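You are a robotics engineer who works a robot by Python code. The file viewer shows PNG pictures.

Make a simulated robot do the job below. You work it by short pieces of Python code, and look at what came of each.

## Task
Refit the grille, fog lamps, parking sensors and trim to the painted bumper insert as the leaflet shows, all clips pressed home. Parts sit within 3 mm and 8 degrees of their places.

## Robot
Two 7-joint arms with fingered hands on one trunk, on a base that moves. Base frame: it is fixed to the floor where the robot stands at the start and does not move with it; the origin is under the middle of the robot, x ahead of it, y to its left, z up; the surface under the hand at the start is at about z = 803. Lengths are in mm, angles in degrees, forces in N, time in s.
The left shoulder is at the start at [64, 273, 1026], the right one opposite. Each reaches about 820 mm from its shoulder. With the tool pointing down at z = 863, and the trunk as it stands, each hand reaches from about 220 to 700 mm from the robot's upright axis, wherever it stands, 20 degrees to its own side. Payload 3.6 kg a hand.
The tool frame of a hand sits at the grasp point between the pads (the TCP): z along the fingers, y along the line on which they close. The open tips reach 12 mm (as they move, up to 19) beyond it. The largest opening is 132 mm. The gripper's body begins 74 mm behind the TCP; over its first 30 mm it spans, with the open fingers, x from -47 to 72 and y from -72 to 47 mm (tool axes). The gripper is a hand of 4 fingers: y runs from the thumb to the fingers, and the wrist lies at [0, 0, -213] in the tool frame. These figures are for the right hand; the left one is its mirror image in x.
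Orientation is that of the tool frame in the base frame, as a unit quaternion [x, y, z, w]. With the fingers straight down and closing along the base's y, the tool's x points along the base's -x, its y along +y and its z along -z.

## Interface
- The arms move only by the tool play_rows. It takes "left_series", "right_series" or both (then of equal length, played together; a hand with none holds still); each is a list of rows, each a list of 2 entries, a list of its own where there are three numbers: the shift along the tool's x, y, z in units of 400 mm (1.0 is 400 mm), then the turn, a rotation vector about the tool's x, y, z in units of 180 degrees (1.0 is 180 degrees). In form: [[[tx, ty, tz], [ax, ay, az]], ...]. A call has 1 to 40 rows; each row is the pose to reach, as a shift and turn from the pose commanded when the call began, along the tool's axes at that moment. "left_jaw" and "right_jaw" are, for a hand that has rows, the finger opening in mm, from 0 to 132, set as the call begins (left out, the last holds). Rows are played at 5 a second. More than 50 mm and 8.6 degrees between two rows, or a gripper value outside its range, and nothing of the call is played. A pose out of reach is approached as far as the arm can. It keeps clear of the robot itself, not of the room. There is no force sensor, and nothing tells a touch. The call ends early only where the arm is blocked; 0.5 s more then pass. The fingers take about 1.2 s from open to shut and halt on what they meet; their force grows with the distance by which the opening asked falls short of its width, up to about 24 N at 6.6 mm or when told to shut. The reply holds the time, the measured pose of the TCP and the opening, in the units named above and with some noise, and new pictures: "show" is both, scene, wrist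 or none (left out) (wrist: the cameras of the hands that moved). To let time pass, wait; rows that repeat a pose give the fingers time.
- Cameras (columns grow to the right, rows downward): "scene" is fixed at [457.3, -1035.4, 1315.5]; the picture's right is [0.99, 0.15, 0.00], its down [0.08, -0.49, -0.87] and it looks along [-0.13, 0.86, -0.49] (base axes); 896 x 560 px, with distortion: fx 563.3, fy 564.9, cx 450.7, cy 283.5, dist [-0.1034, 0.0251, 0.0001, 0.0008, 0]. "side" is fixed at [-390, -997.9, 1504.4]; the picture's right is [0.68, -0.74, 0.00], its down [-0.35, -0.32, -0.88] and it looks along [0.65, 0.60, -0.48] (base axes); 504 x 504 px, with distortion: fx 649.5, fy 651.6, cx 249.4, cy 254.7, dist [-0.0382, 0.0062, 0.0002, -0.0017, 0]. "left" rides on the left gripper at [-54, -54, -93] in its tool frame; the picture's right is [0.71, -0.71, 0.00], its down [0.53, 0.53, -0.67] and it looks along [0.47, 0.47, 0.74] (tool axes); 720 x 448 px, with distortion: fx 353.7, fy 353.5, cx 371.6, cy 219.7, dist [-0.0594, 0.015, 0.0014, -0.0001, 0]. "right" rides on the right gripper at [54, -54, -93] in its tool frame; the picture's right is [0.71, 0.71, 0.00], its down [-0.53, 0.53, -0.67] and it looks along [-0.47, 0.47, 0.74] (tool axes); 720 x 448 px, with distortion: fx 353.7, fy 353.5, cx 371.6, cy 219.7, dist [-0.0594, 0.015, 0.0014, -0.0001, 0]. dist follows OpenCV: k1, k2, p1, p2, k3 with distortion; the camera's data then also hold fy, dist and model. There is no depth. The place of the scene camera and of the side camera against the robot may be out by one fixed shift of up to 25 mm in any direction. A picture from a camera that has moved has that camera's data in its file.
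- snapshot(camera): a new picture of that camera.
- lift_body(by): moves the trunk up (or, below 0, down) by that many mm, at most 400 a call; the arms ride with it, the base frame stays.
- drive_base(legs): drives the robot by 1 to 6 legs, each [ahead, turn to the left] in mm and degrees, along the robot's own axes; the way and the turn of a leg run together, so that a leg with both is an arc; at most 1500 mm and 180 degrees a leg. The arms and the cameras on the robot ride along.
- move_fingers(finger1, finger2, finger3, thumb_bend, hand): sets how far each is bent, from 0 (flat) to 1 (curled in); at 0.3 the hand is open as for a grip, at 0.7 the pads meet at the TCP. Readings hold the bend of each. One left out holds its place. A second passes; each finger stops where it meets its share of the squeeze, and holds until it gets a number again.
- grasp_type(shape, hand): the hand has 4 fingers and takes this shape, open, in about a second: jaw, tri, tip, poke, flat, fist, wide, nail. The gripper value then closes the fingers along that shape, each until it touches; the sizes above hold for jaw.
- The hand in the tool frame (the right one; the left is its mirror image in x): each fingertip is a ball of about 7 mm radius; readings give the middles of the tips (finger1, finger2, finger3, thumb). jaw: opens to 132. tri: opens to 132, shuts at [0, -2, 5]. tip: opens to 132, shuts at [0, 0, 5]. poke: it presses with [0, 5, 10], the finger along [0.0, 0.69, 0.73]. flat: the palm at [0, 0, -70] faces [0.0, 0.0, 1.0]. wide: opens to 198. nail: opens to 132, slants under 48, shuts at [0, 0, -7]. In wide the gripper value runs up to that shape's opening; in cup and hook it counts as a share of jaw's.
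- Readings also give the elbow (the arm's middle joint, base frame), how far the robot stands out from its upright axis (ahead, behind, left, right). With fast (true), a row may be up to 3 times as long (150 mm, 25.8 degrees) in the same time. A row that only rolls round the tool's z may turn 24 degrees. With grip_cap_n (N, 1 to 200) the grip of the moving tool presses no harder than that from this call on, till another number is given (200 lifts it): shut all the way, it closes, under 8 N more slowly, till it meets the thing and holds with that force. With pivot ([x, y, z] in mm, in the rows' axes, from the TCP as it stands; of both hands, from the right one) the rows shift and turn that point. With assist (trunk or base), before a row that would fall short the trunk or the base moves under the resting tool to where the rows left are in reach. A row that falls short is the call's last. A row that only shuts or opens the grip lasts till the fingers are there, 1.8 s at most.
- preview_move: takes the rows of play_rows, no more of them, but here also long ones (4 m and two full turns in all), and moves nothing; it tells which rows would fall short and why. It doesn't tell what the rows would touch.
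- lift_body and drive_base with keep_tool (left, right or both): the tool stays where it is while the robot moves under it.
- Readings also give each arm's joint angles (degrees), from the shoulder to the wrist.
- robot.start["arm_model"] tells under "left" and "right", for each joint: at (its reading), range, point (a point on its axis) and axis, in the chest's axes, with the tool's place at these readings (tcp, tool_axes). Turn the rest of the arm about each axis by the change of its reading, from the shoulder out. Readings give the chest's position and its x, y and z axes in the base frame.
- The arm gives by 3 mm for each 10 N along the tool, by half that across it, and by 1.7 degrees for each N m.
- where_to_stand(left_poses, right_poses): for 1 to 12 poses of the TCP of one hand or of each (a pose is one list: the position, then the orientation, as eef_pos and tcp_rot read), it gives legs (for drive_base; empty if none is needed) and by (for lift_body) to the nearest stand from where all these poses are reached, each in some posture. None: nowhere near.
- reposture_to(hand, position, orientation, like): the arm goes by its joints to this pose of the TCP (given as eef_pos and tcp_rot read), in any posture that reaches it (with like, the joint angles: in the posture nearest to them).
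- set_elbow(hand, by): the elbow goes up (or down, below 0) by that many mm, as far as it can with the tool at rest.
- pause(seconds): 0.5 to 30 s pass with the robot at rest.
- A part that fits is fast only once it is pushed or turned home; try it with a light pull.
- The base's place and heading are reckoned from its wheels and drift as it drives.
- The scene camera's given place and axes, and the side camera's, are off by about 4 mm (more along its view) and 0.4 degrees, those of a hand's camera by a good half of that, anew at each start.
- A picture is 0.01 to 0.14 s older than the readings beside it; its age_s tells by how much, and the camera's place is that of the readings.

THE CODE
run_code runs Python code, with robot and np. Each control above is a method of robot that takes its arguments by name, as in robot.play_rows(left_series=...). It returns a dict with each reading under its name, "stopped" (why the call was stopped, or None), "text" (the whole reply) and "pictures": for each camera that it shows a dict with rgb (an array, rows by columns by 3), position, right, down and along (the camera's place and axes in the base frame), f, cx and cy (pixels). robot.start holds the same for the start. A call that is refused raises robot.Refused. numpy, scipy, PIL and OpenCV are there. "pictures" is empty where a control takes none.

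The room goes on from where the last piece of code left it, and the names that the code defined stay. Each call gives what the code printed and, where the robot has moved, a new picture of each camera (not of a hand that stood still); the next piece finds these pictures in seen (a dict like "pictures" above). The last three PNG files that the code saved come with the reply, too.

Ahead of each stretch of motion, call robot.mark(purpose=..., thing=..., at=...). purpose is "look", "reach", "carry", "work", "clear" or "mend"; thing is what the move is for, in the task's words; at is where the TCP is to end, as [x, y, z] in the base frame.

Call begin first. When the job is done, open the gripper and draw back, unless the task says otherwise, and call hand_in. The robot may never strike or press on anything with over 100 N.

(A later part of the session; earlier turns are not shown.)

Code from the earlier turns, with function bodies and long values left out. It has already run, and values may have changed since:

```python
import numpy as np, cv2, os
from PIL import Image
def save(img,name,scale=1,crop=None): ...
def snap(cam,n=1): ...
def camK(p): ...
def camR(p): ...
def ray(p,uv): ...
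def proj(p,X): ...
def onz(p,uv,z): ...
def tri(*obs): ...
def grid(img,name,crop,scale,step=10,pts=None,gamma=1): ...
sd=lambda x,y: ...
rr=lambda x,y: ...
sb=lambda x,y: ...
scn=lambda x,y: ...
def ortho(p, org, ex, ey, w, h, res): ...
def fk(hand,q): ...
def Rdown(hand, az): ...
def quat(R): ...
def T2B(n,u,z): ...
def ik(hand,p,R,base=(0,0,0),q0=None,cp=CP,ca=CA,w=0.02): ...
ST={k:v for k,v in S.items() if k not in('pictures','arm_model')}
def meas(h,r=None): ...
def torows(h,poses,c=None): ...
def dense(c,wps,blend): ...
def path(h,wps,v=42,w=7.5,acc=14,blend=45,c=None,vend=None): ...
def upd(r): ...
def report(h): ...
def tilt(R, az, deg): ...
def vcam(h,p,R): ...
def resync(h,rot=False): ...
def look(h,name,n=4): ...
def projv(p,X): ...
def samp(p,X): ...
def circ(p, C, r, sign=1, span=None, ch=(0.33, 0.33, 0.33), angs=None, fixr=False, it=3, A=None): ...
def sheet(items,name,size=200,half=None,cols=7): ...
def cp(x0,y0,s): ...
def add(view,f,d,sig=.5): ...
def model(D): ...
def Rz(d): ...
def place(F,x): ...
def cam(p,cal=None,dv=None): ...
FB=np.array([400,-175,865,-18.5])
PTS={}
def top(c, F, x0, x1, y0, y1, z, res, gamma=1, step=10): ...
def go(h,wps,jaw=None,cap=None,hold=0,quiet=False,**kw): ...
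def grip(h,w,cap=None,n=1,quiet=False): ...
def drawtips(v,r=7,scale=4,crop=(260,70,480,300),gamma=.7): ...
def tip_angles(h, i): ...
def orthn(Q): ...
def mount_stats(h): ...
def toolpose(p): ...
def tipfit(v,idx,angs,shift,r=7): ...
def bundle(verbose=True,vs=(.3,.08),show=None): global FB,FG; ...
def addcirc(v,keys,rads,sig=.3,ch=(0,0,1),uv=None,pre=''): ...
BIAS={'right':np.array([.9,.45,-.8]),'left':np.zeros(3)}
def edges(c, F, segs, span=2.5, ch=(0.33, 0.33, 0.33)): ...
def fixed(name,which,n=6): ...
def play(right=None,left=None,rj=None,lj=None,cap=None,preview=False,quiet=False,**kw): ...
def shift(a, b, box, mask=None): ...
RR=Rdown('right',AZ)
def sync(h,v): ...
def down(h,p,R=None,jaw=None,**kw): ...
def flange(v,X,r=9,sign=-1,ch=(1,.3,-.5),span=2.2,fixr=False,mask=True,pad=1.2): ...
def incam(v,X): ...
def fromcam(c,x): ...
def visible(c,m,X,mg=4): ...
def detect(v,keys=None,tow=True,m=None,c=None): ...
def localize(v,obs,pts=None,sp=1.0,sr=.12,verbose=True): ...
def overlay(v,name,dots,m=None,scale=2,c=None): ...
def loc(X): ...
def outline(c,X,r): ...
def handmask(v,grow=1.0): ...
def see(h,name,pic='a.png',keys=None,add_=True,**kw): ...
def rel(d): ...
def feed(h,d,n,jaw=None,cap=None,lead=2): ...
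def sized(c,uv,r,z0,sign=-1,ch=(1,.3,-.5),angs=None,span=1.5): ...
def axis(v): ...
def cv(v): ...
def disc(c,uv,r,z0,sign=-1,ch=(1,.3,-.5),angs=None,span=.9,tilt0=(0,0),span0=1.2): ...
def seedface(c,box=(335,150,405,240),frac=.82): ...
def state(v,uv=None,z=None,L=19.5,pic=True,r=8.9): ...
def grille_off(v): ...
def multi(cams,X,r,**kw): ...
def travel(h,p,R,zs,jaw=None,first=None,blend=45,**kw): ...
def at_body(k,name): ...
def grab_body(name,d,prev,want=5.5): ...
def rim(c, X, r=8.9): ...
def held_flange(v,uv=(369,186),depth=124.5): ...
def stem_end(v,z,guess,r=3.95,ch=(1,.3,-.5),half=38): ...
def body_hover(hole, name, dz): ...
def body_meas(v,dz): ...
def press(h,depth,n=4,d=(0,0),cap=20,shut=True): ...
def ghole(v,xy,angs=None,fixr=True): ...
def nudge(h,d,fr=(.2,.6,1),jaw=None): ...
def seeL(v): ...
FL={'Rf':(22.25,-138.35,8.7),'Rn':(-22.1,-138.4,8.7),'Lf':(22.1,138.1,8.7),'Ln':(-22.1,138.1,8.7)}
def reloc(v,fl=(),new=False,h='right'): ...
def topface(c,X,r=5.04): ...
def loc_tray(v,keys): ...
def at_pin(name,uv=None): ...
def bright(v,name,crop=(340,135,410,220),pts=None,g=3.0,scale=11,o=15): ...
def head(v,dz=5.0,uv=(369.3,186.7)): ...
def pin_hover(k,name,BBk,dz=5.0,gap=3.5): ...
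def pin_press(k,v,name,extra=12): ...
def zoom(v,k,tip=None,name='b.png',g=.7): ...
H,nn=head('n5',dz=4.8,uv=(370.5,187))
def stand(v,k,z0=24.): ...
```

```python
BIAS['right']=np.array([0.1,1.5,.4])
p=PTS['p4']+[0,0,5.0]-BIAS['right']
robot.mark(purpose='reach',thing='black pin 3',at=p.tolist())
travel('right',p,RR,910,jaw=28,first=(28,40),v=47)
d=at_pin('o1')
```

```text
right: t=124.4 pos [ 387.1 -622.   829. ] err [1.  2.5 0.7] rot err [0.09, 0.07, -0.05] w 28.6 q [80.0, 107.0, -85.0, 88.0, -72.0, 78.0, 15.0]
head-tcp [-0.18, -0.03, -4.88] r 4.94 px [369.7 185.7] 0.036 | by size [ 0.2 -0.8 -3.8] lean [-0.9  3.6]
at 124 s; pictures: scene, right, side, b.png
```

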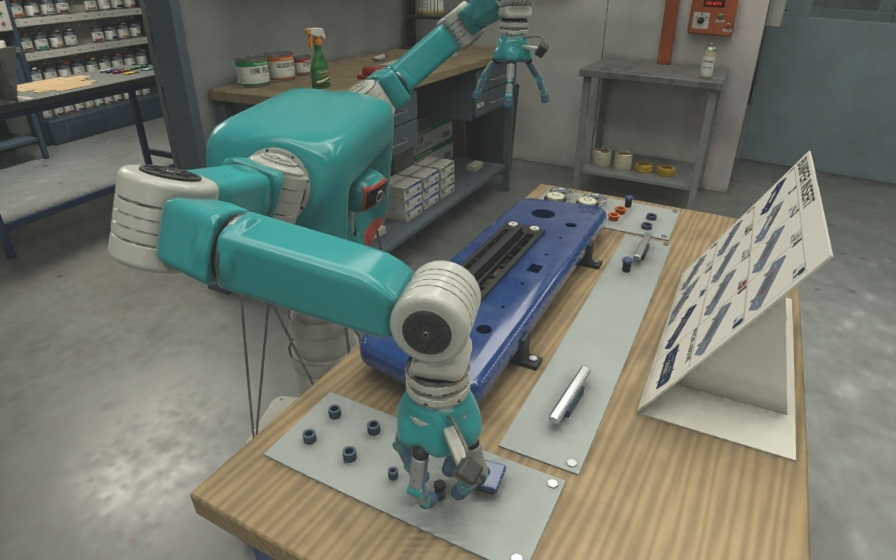

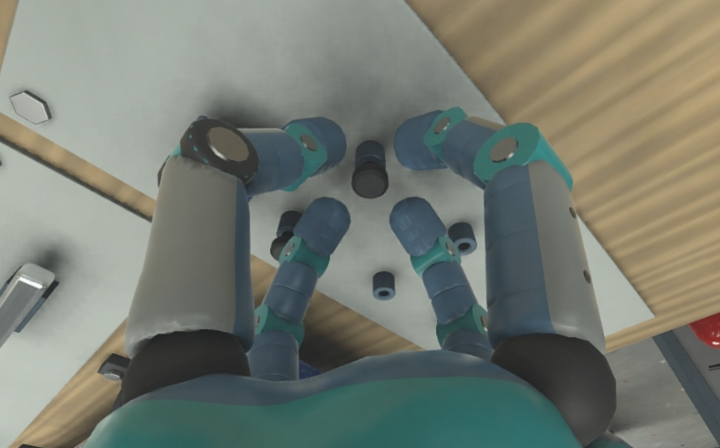

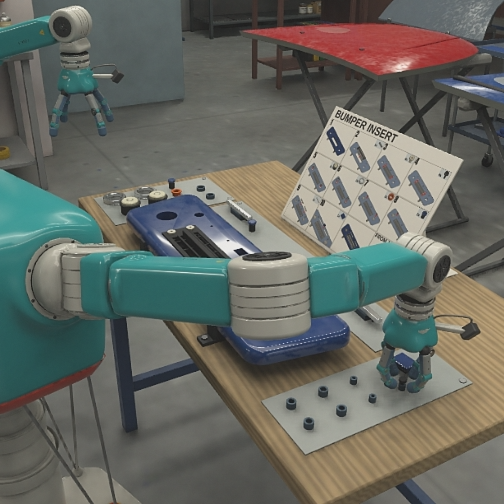

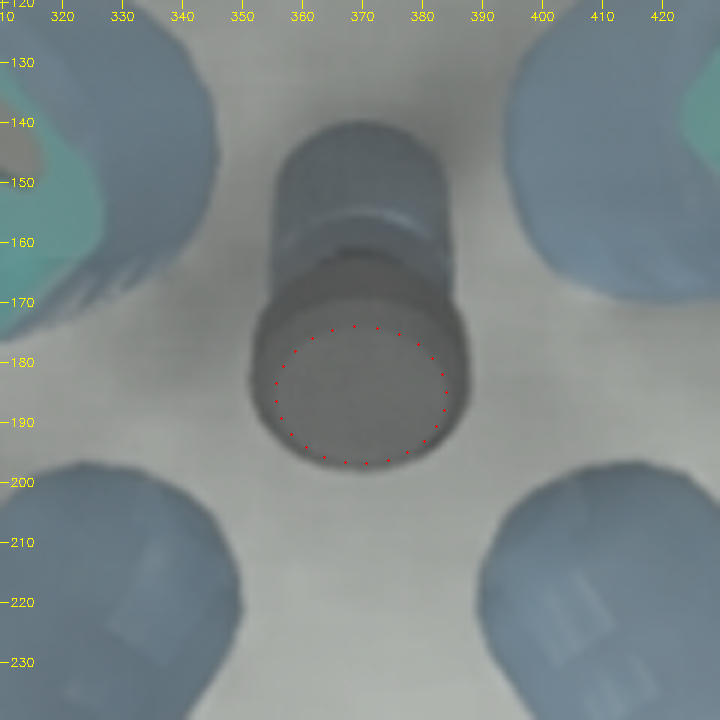

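```python
grip('right',0,cap=3)
print(ST['right_fingertips'])
d=at_pin('o2')
rr=np.linalg.norm(np.array(ST['right_fingertips'])[:,:2],axis=1)
if 10<rr.mean()<12:
    pin_hover('Lf','black pin 3',np.array([-.5,2.4,2.3]),dz=4.9)
    look('right','o3',n=10);c=reloc('o3',['Ln'])
    H,nn=head('o3',dz=4.9,uv=(370,187))
    print('axis',loc(axis('o3')),'head',loc(H),'tip',loc(H-21*nn), ST['right_fingertips'])
    Image.fromarray(np.hstack([zoom('m5','Rf',g=.5),zoom('o3','Lf',H-21*nn,g=.5)])).save('c.png')
```

```text
right: t=126.0 pos [ 386.2 -623.6  828.6] err [0.1 0.9 0.3] rot err [0.09, 0.07, -0.05] w 8.7 q [79.0, 107.0, -86.0, 88.0, -72.0, 78.0, 15.0]
[[10.8, -0.3, 5.6], [-0.1, 12.0, 5.5], [-10.5, 0.0, 5.0], [-1.1, -11.4, 5.2]]
head-tcp [-0.63, 0.57, -4.41] r 4.94 px [370.1 188.2] 0.057 | by size [-0.4 -0.  -3.6] lean [-2.1  1.6]
right: t=131.0 pos [469.4 -35.2 897.3] err [-0.1  1.2  2.8] rot err [0.09, 0.07, -0.05] w 9.2 q [108.0, 34.0, -76.0, 86.0, -75.0, 91.0, 94.0]
o3 dv [0.44, 1.21, 0.26] [0.01, -0.0, -0.11] {'trimL2': [-0.1, 0.2], 'sensL': [-0.1, -0.1], 'Ln': [1.6, -1.2]}
o3 head-axis [-1.   0.1 -4.9] by size [ 1.7 -2.5  0. ] lean [  0.1 -11.5] 0.075
axis [ 22.5 138.8  38.8] head [ 21.5 138.9  33.9] tip [ 21.5 143.1  13.3] [[10.8, -0.3, 5.6], [-0.1, 12.0, 5.5], [-10.4, 0.1, 5.2], [0.7, -9.7, 5.3]]
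at 131 s; pictures: scene, right, side, b.png, c.png
```

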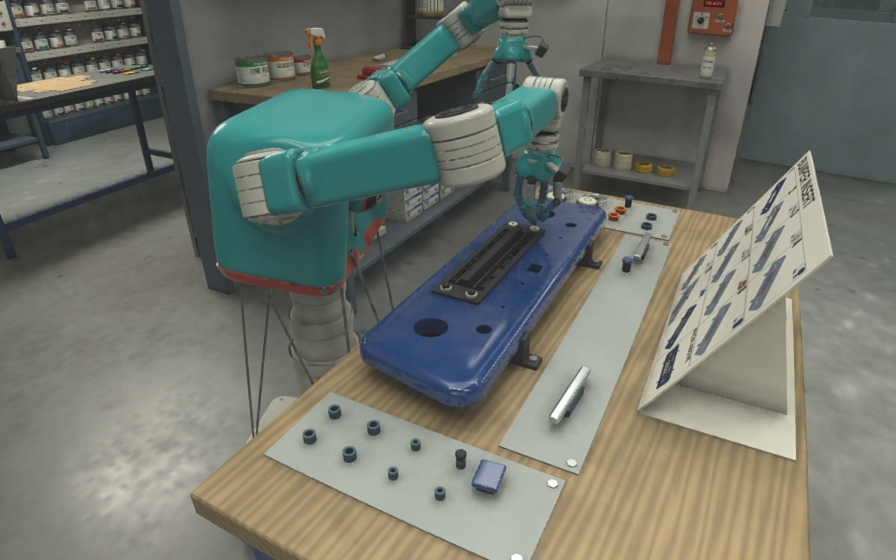

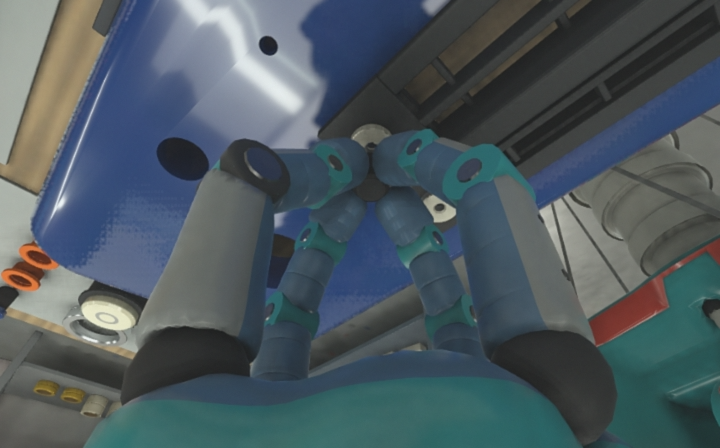

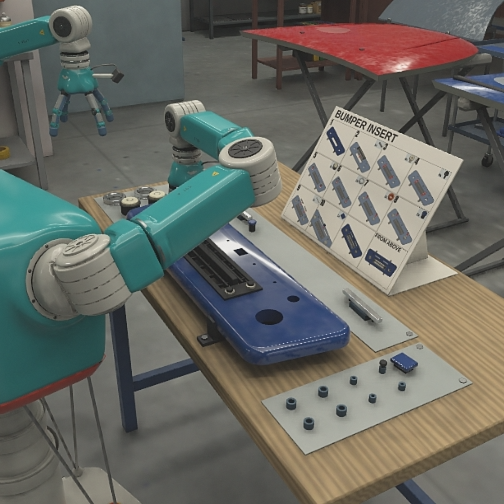

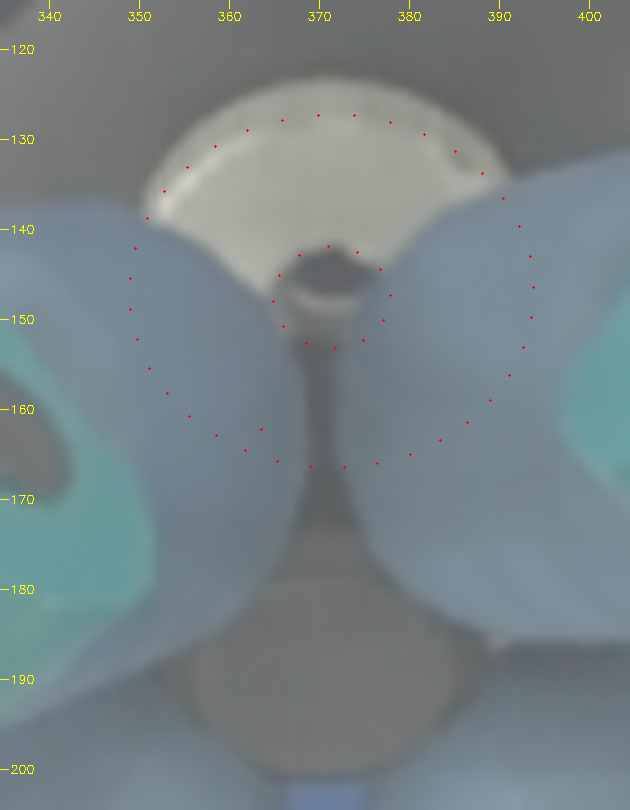

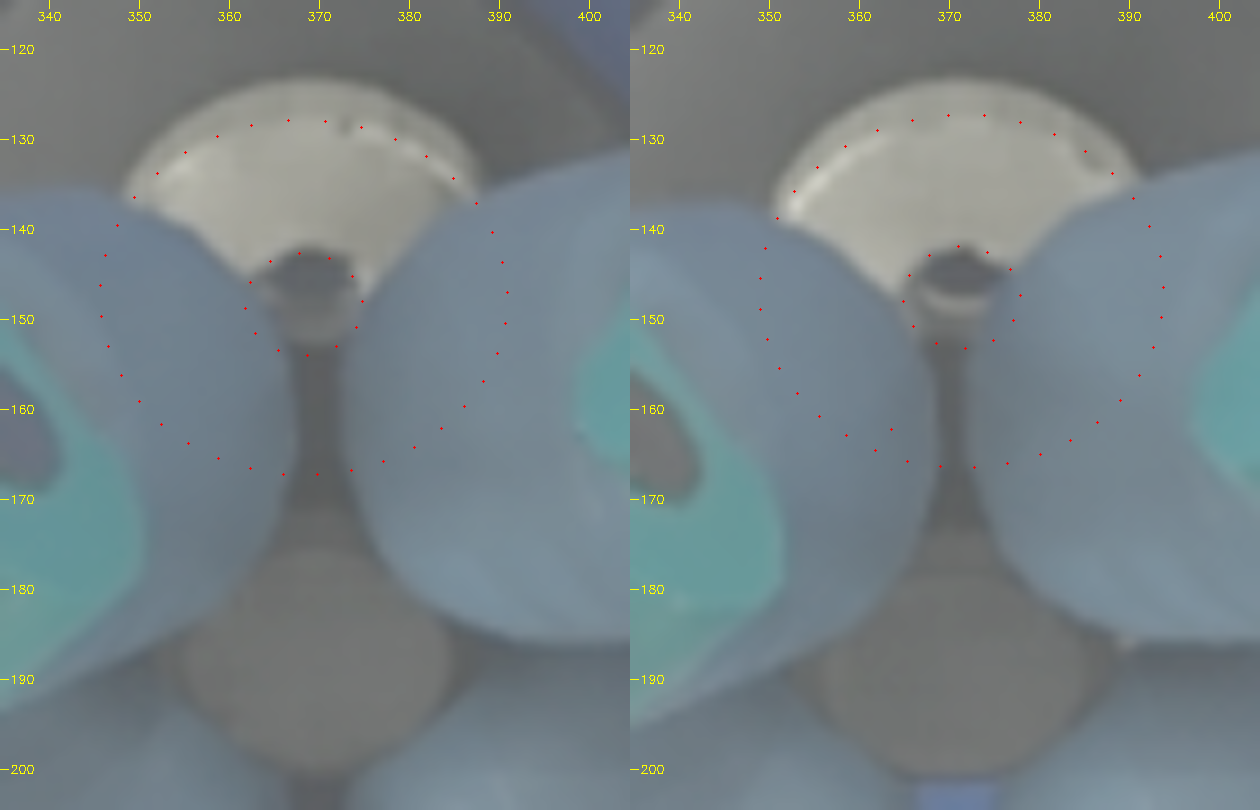

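```python
c=cv('o3');A=loc(axis('o3'));tip=loc(onz(c,(370,156),FB[2]+A[2]-4.6-21));print(tip)
d=np.r_[np.array(FL['Lf'][:2])-tip[:2],6.3-tip[2]];d[:2]*=.8;print(d)
robot.mark(purpose='carry',thing='black pin 3',at=place(FB,A+d+[0,0,-4]).tolist())
nudge('right',d)
look('right','o4',n=10);c=reloc('o4',[])
H,nn=head('o4',dz=4.6,uv=(370.1,188.8))
print('axis',loc(axis('o4')),'head',loc(H),'tip',loc(H-21*nn), ST['right_fingertips'])
Image.fromarray(np.hstack([zoom('o3','Lf',g=.5),zoom('o4','Lf',H-21*nn,g=.5)])).save('b.png')
```

```text
[ 21.7 139.3  13.2]
[ 0.3 -0.9 -6.9]
right: t=132.0 pos [469.1 -36.1 890.6] err [-0.4  1.3  2.9] rot err [0.09, 0.07, -0.05] w 10.2 q [108.0, 34.0, -77.0, 87.0, -75.0, 90.0, 94.0]
o4 dv [1.32, 1.09, 0.56] [-0.02, -0.03, -0.03] {'trimL2': [-0.0, 0.0], 'sensL': [0.0, 0.1]}
o4 head-axis [-1.4  0.9 -4.6] by size [-1.3  0.8 -4.4] lean [-2.4  1.7] 0.059
axis [ 22.5 138.   31.1] head [ 21.1 138.9  26.5] tip [ 22.  138.3   5.5] [[10.8, -0.3, 5.6], [-0.1, 12.0, 5.5], [-10.4, 0.1, 5.2], [-0.5, -10.9, 4.5]]
at 132 s; pictures: scene, right, side, b.png
```

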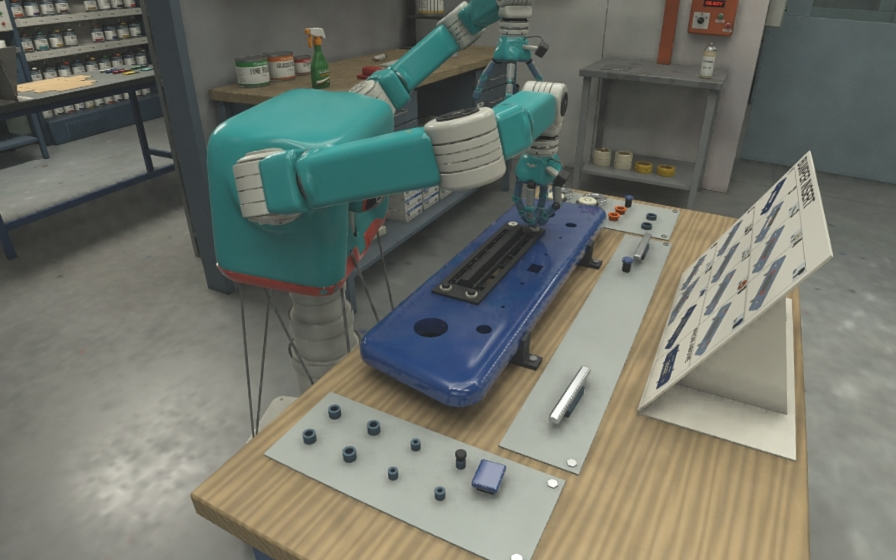

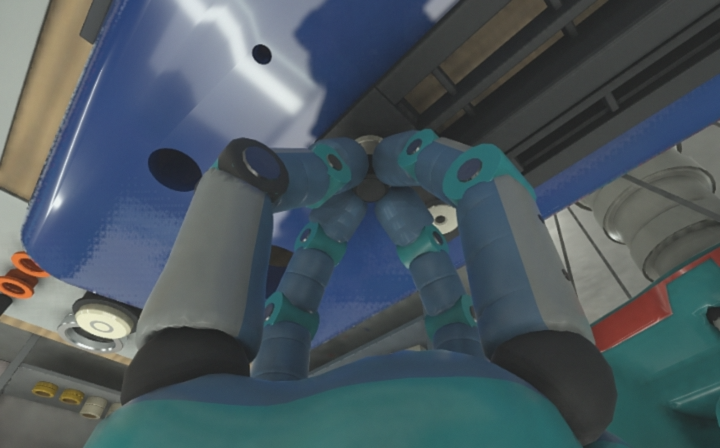

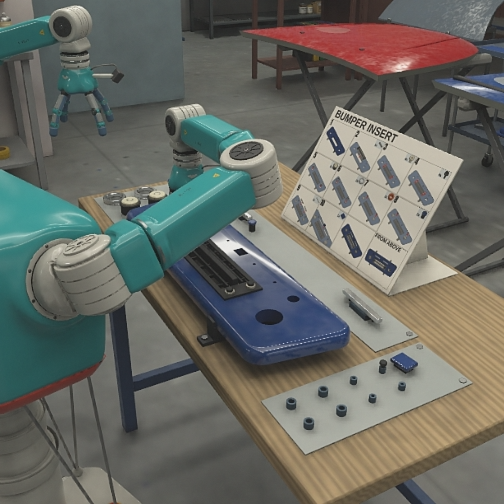

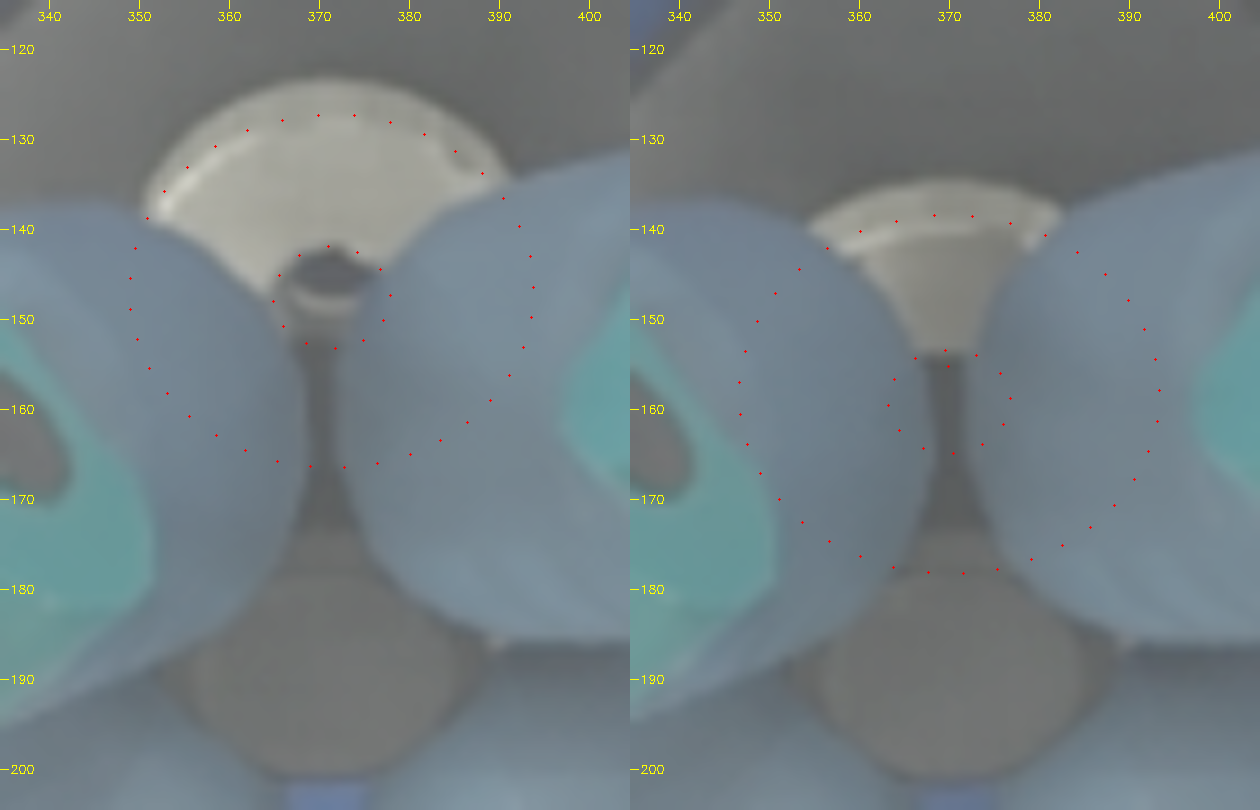

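```python
feed('right',rel((.5,-.4,-3)),2)
grip('right',22)
look('right','o5',n=8);c=reloc('o5',[]);stand('o5','Lf')
```

```text
right: t=132.7 pos [469.6 -36.3 888.9] err [-0.2  1.6  4.2] rot err [0.19, 0.13, -0.05] w 10.8 q [108.0, 34.0, -77.0, 87.0, -75.0, 90.0, 94.0]
right: t=134.0 pos [469.2 -35.8 887.5] err [-0.6  2.1  2.8] rot err [0.09, 0.07, -0.05] w 20.7 q [108.0, 34.0, -77.0, 87.0, -76.0, 90.0, 94.0]
o5 dv [0.56, 1.65, 0.16] [-0.02, 0.05, -0.09] {'trimL2': [-0.1, -0.0], 'sensL': [0.7, 0.2]}
axis [ 23.2 137.6  28.5] head by size [ 22.7 138.2  26. ] if over bore [ 22.5 138.5  25.5] lean [1.5 1.1] 0.04
at 134 s; pictures: scene, right, side, b.png
```

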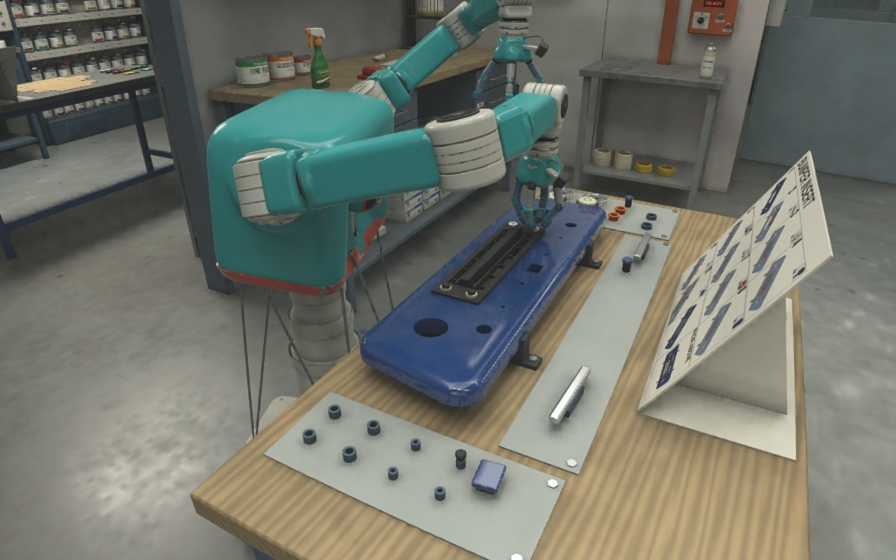

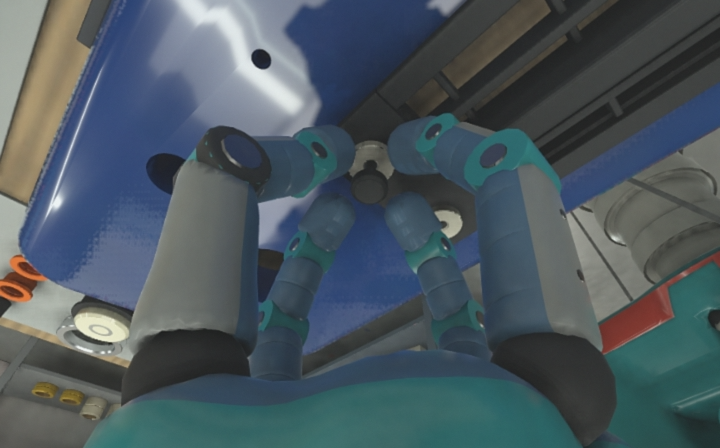

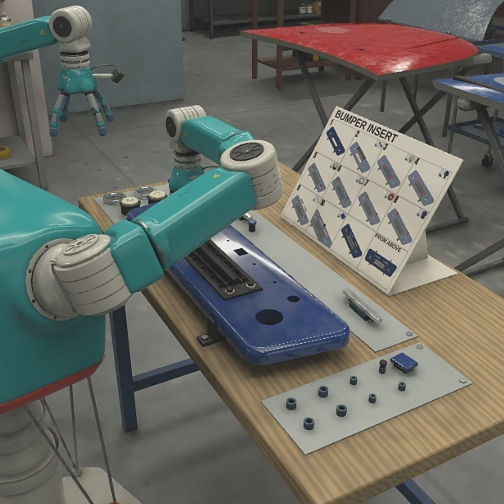

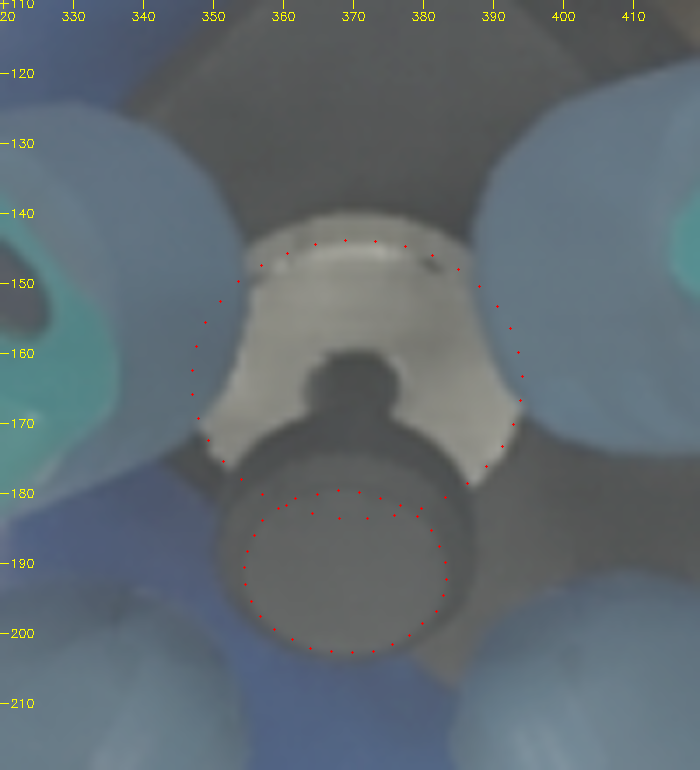

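```python
pin_press('Lf','o5','black pin 3')
look('right','o6',n=6);c=reloc('o6',[]);print(loc(axis('o6')),ST['right_fingertips'])
ims=[]
for v in ['n1','m1','k1']:
    ims.append(top(cam(v),FB,115,215,-440,-365,817-FB[2],.2,gamma=.7))
Image.fromarray(np.hstack(ims)).save('b.png')
```

```text
right: t=135.1 pos [469.2 -35.3 901. ] err [0.4 2.2 3.8] rot err [0.19, 0.13, -0.05] w 21.8 q [109.0, 35.0, -76.0, 87.0, -74.0, 91.0, 94.0]
right: t=137.6 pos [467.6 -34.3 886.7] err [-1.2  3.2 14.9] rot err [0.37, -0.72, -0.05] w 0.0 q [107.0, 35.0, -77.0, 88.0, -76.0, 89.0, 95.0]
o6 dv [1.58, 1.32, -0.72] [0.02, 0.03, -0.04] {'trimL2': [-0.1, 0.0], 'sensL': [0.1, -0.0]}
[ 21.4 137.9  27.3] [[6.9, -0.5, 7.0], [0.2, 5.6, 6.8], [-6.9, 0.0, 7.4], [0.2, -5.4, 5.8]]
at 138 s; pictures: scene, right, side, b.png
```

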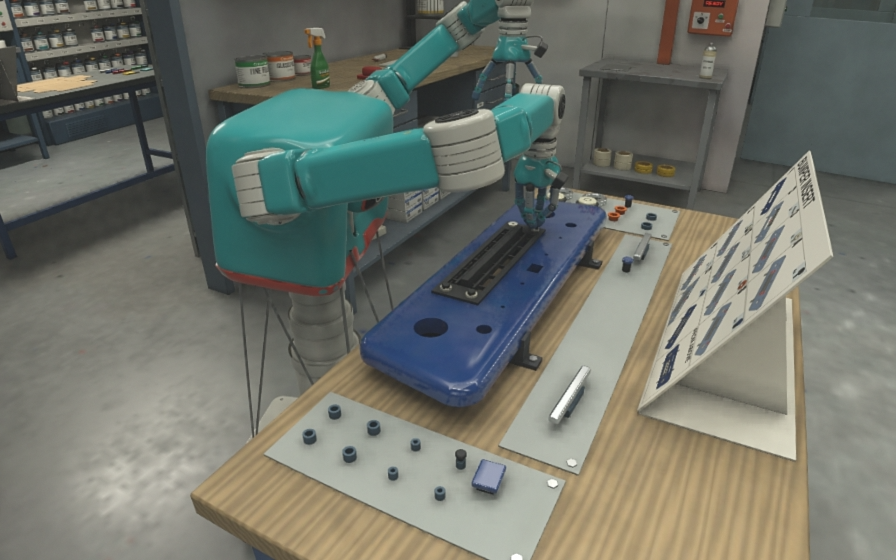

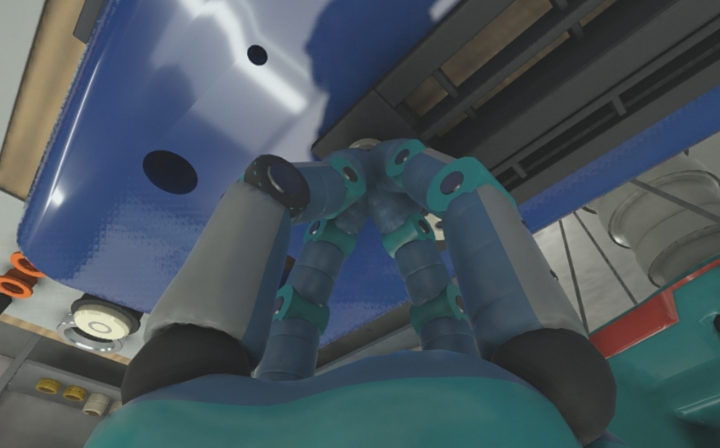

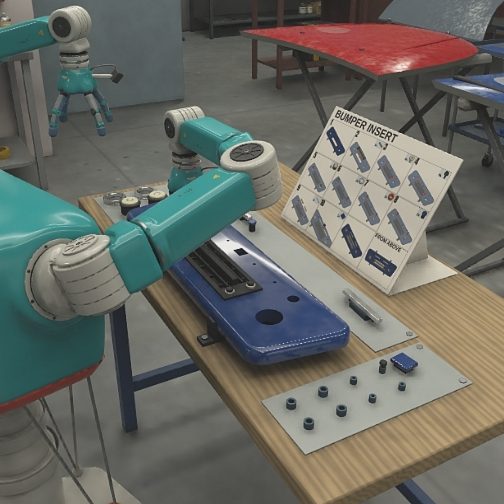

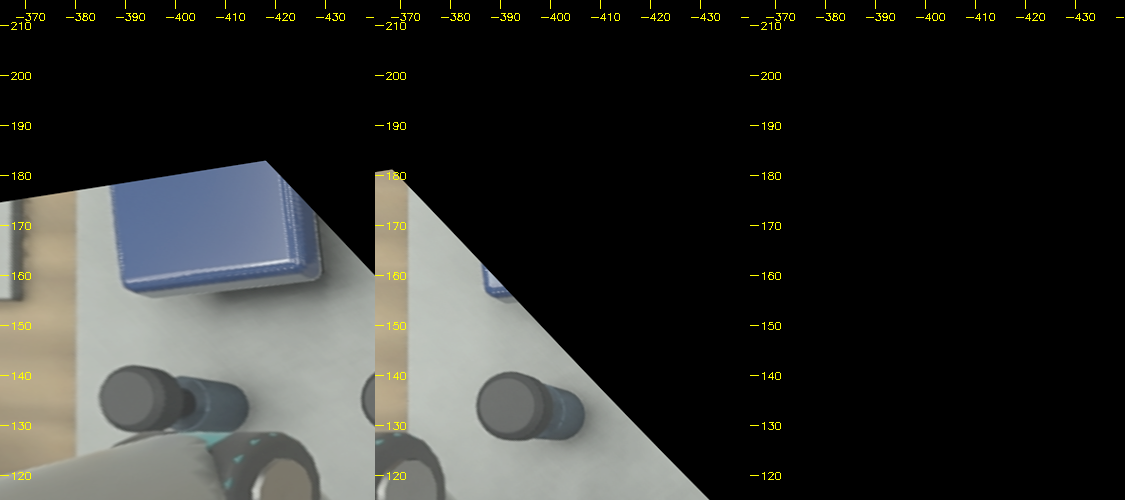

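```python
R45=Rdown('right',FB[3]+90)
BIAS['right']=np.array([0.4,1.5,.4])
p=PTS['p3']+[0,0,5.0]-BIAS['right']
robot.mark(purpose='reach',thing='black pin 4',at=p.tolist())
travel('right',p,R45,910,jaw=24,first=(28,40),v=47)
d=at_pin('q1')
```

```text
right: t=141.7 pos [ 402.5 -575.7  829.5] err [0.6 1.3 1.2] rot err [0.36, -0.03, 0.55] w 24.6 q [77.0, 105.0, -79.0, 94.0, -74.0, 79.0, 69.0]
head-tcp [1.35, -0.16, -5.53] r 4.97 px [365.3 185. ] 0.04 | by size [ 0.9 -1.6 -3.5] lean [1.2 4.1]
at 142 s; pictures: scene, right, side, b.png
```

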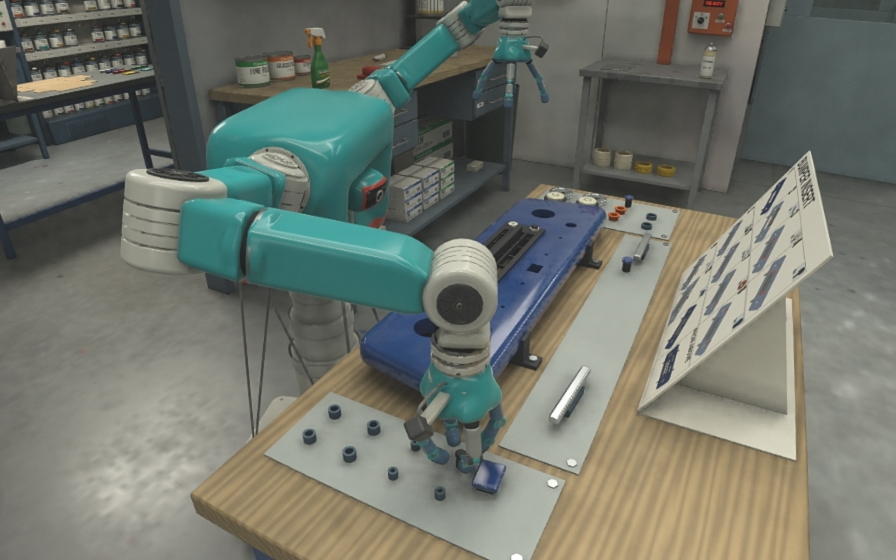

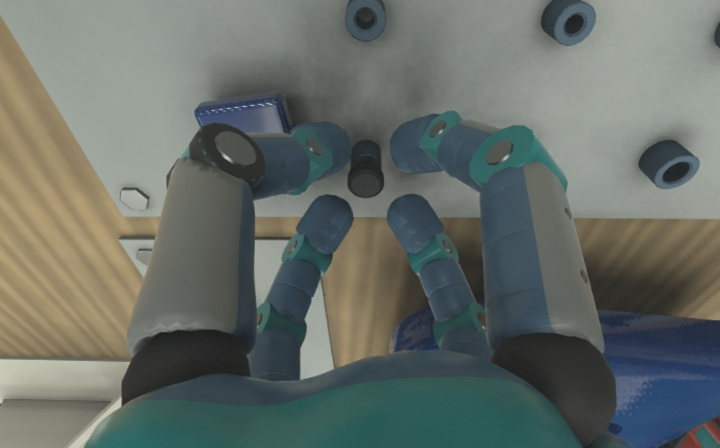

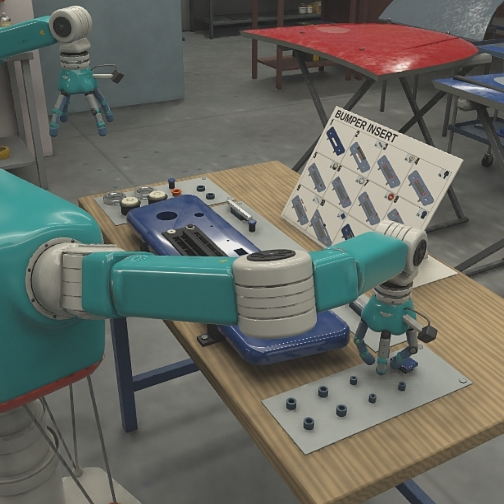

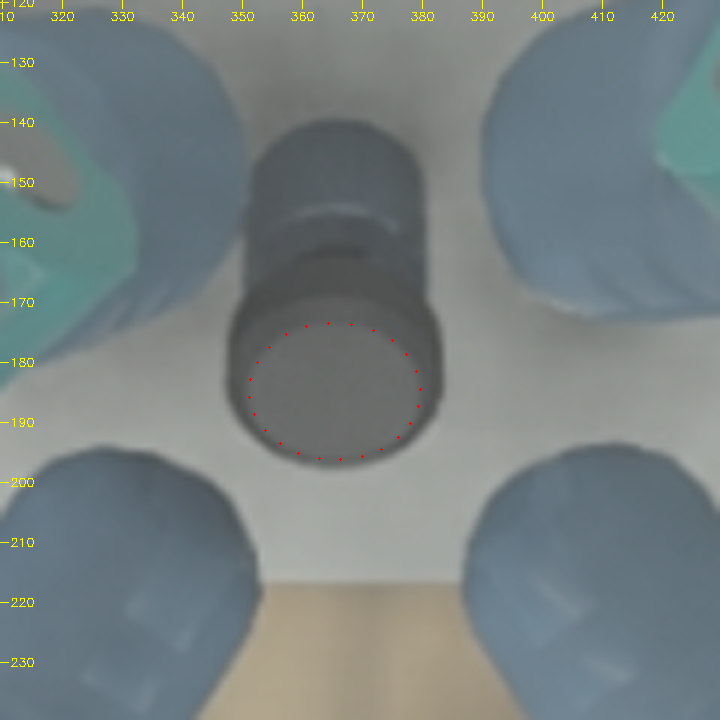

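```python
feed('right',(1.3,-.5,-.3),1,lead=1)
grip('right',0,cap=3)
print(ST['right_fingertips'])
d=at_pin('q2')
rr=np.linalg.norm(np.array(ST['right_fingertips'])[:,:2],axis=1)
if 10<rr.mean()<12:
    pin_hover('Ln','black pin 4',np.array([-.3,1.5,2.8]),dz=4.9)
    look('right','q3',n=10);c=reloc('q3',[])
    H,nn=head('q3',dz=4.9,uv=(370,187))
    print('axis',loc(axis('q3')),'head',loc(H),'tip',loc(H-21*nn), ST['right_fingertips'])
    Image.fromarray(np.hstack([zoom('m5','Rf',g=.5),zoom('q3','Ln',H-21*nn,g=.5)])).save('c.png')
```

```text
right: t=142.4 pos [ 403.2 -574.8  829.1] err [0.  2.7 1.1] rot err [0.41, -0.26, 0.44] w 24.6 q [77.0, 105.0, -79.0, 94.0, -74.0, 79.0, 69.0]
right: t=143.7 pos [ 402.8 -575.1  829.1] err [-0.4  2.4  1.1] rot err [0.41, -0.26, 0.44] w 7.0 q [77.0, 105.0, -79.0, 94.0, -74.0, 79.0, 69.0]
[[11.8, 0.3, 5.6], [-0.2, 11.3, 6.4], [-11.2, 0.0, 4.4], [0.0, -10.8, 6.2]]
head-tcp [-0.23, 0.99, -5.23] r 4.96 px [370.7 186.9] 0.045 | by size [-0.6  0.1 -4. ] lean [-2.1  3.3]
right: t=148.3 pos [426.9 -19.9 897.6] err [-0.5  1.3  3.6] rot err [0.13, -0.19, 0.11] w 8.4 q [106.0, 33.0, -72.0, 95.0, -77.0, 93.0, 103.0]
q3 dv [0.62, 0.2, 0.46] [-0.0, -0.03, -0.02] {'sensL': [-0.0, 0.0], 'fogL': [0.0, -0.0]}
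q3 head-axis [-0.9  0.3 -4.9] by size [-1.   0.3 -5.1] lean [-4.7  0.8] 0.058
axis [-22.7 138.6  38.4] head [-23.7 138.9  33.5] tip [-21.9 138.6  12.6] [[10.9, -0.2, 4.9], [-0.2, 11.3, 6.4], [-11.2, 0.0, 4.4], [-0.2, -11.3, 5.5]]
at 148 s; pictures: scene, right, side, b.png, c.png
```

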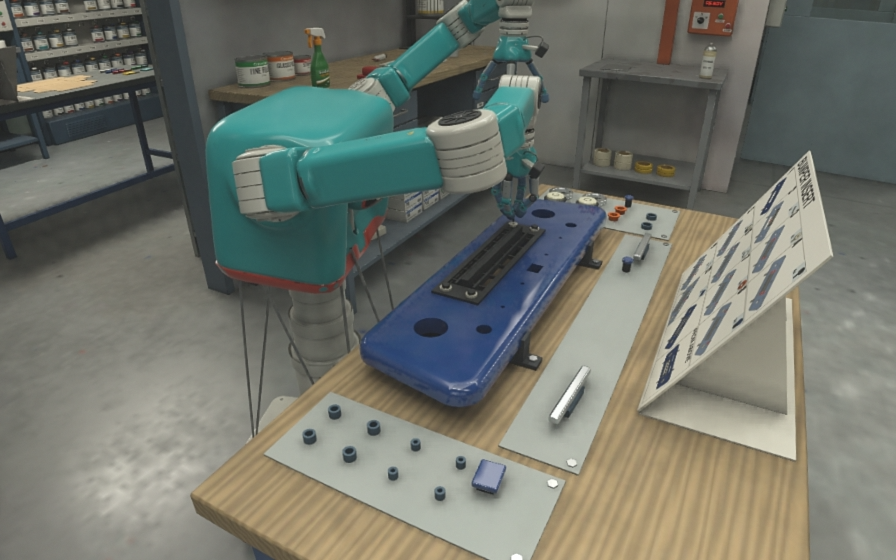

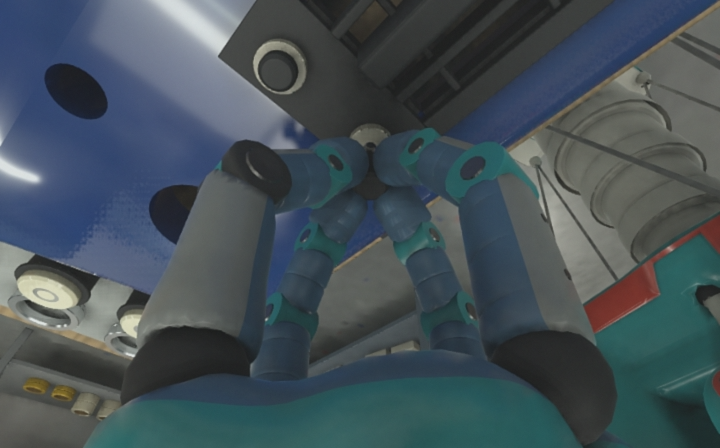

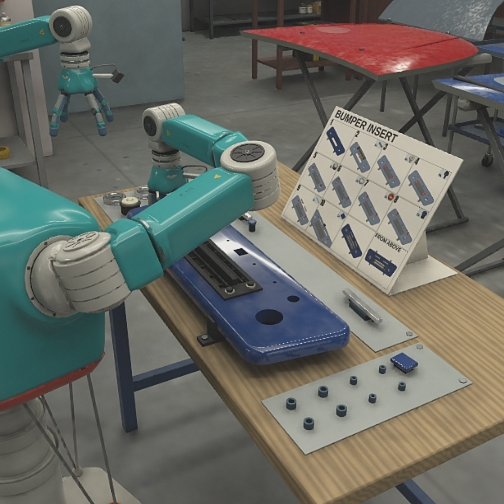

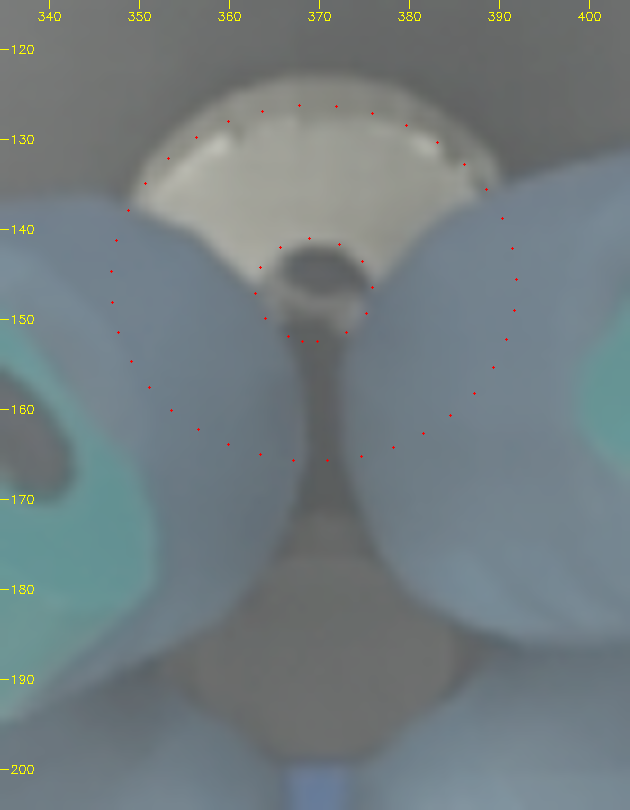

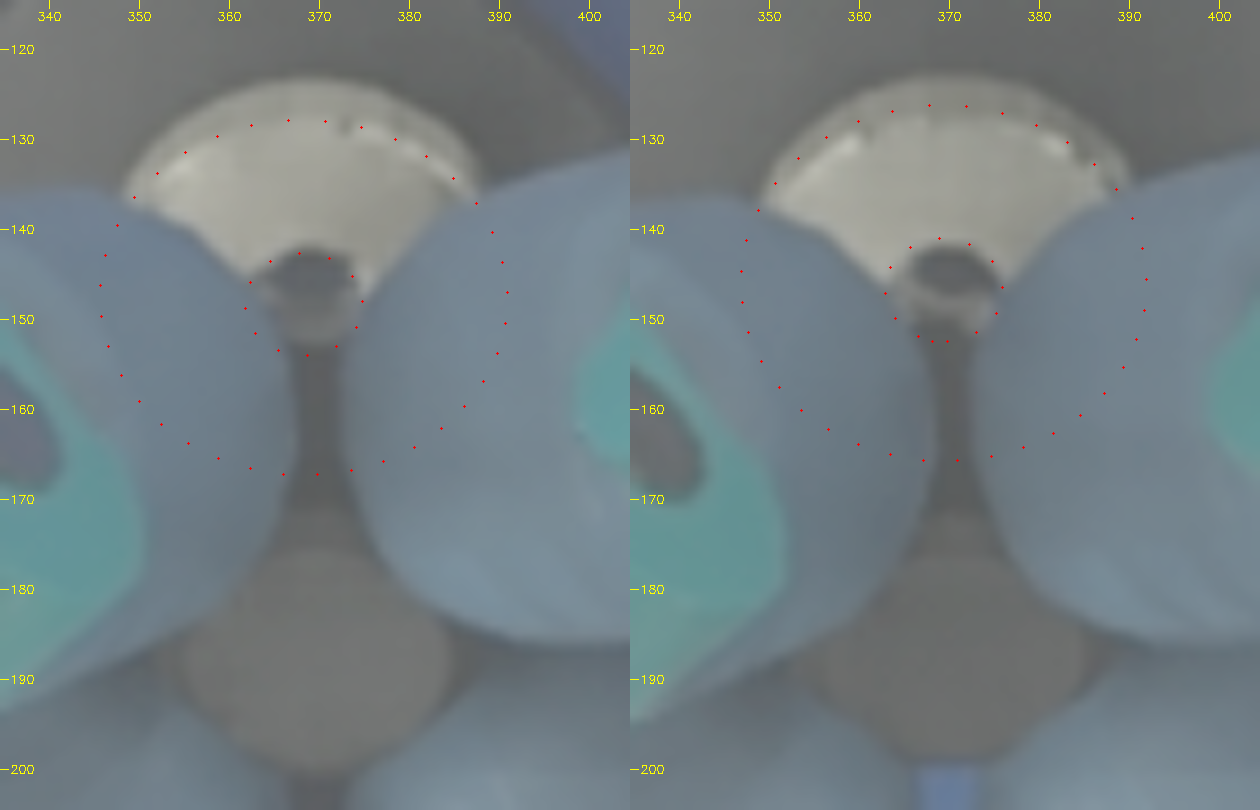

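```python
robot.mark(purpose='carry',thing='black pin 4',at=place(FB,(-22.5,138.2,29)).tolist())
nudge('right',(0,-.3,-6.3))
look('right','q4',n=10);c=reloc('q4',[])
H,nn=head('q4',dz=4.9,uv=(370.5,187))
print('axis',loc(axis('q4')),'head',loc(H),'tip',loc(H-21*nn), ST['right_fingertips'])
Image.fromarray(np.hstack([zoom('q3','Ln',g=.5),zoom('q4','Ln',H-21*nn,g=.5)])).save('b.png')
```

```text
right: t=149.1 pos [426.8 -20.2 891.4] err [-0.5  1.3  3.7] rot err [0.23, -0.12, -0.05] w 8.4 q [105.0, 33.0, -72.0, 95.0, -78.0, 92.0, 104.0]
q4 dv [1.44, 0.47, 0.77] [-0.02, -0.07, 0.0] {'sensL': [0.0, -0.0], 'fogL': [-0.2, 0.1]}
q4 head-axis [-1.   0.5 -4.9] by size [-0.  -0.6 -3. ] lean [-4.   4.5] 0.065
axis [-22.6 138.4  31.7] head [-23.6 138.8  26.8] tip [-22.2 137.2   5.9] [[10.9, -0.2, 4.9], [-0.2, 11.3, 6.4], [-11.2, 0.0, 4.4], [-0.2, -11.3, 5.5]]
at 149 s; pictures: scene, right, side, b.png
```

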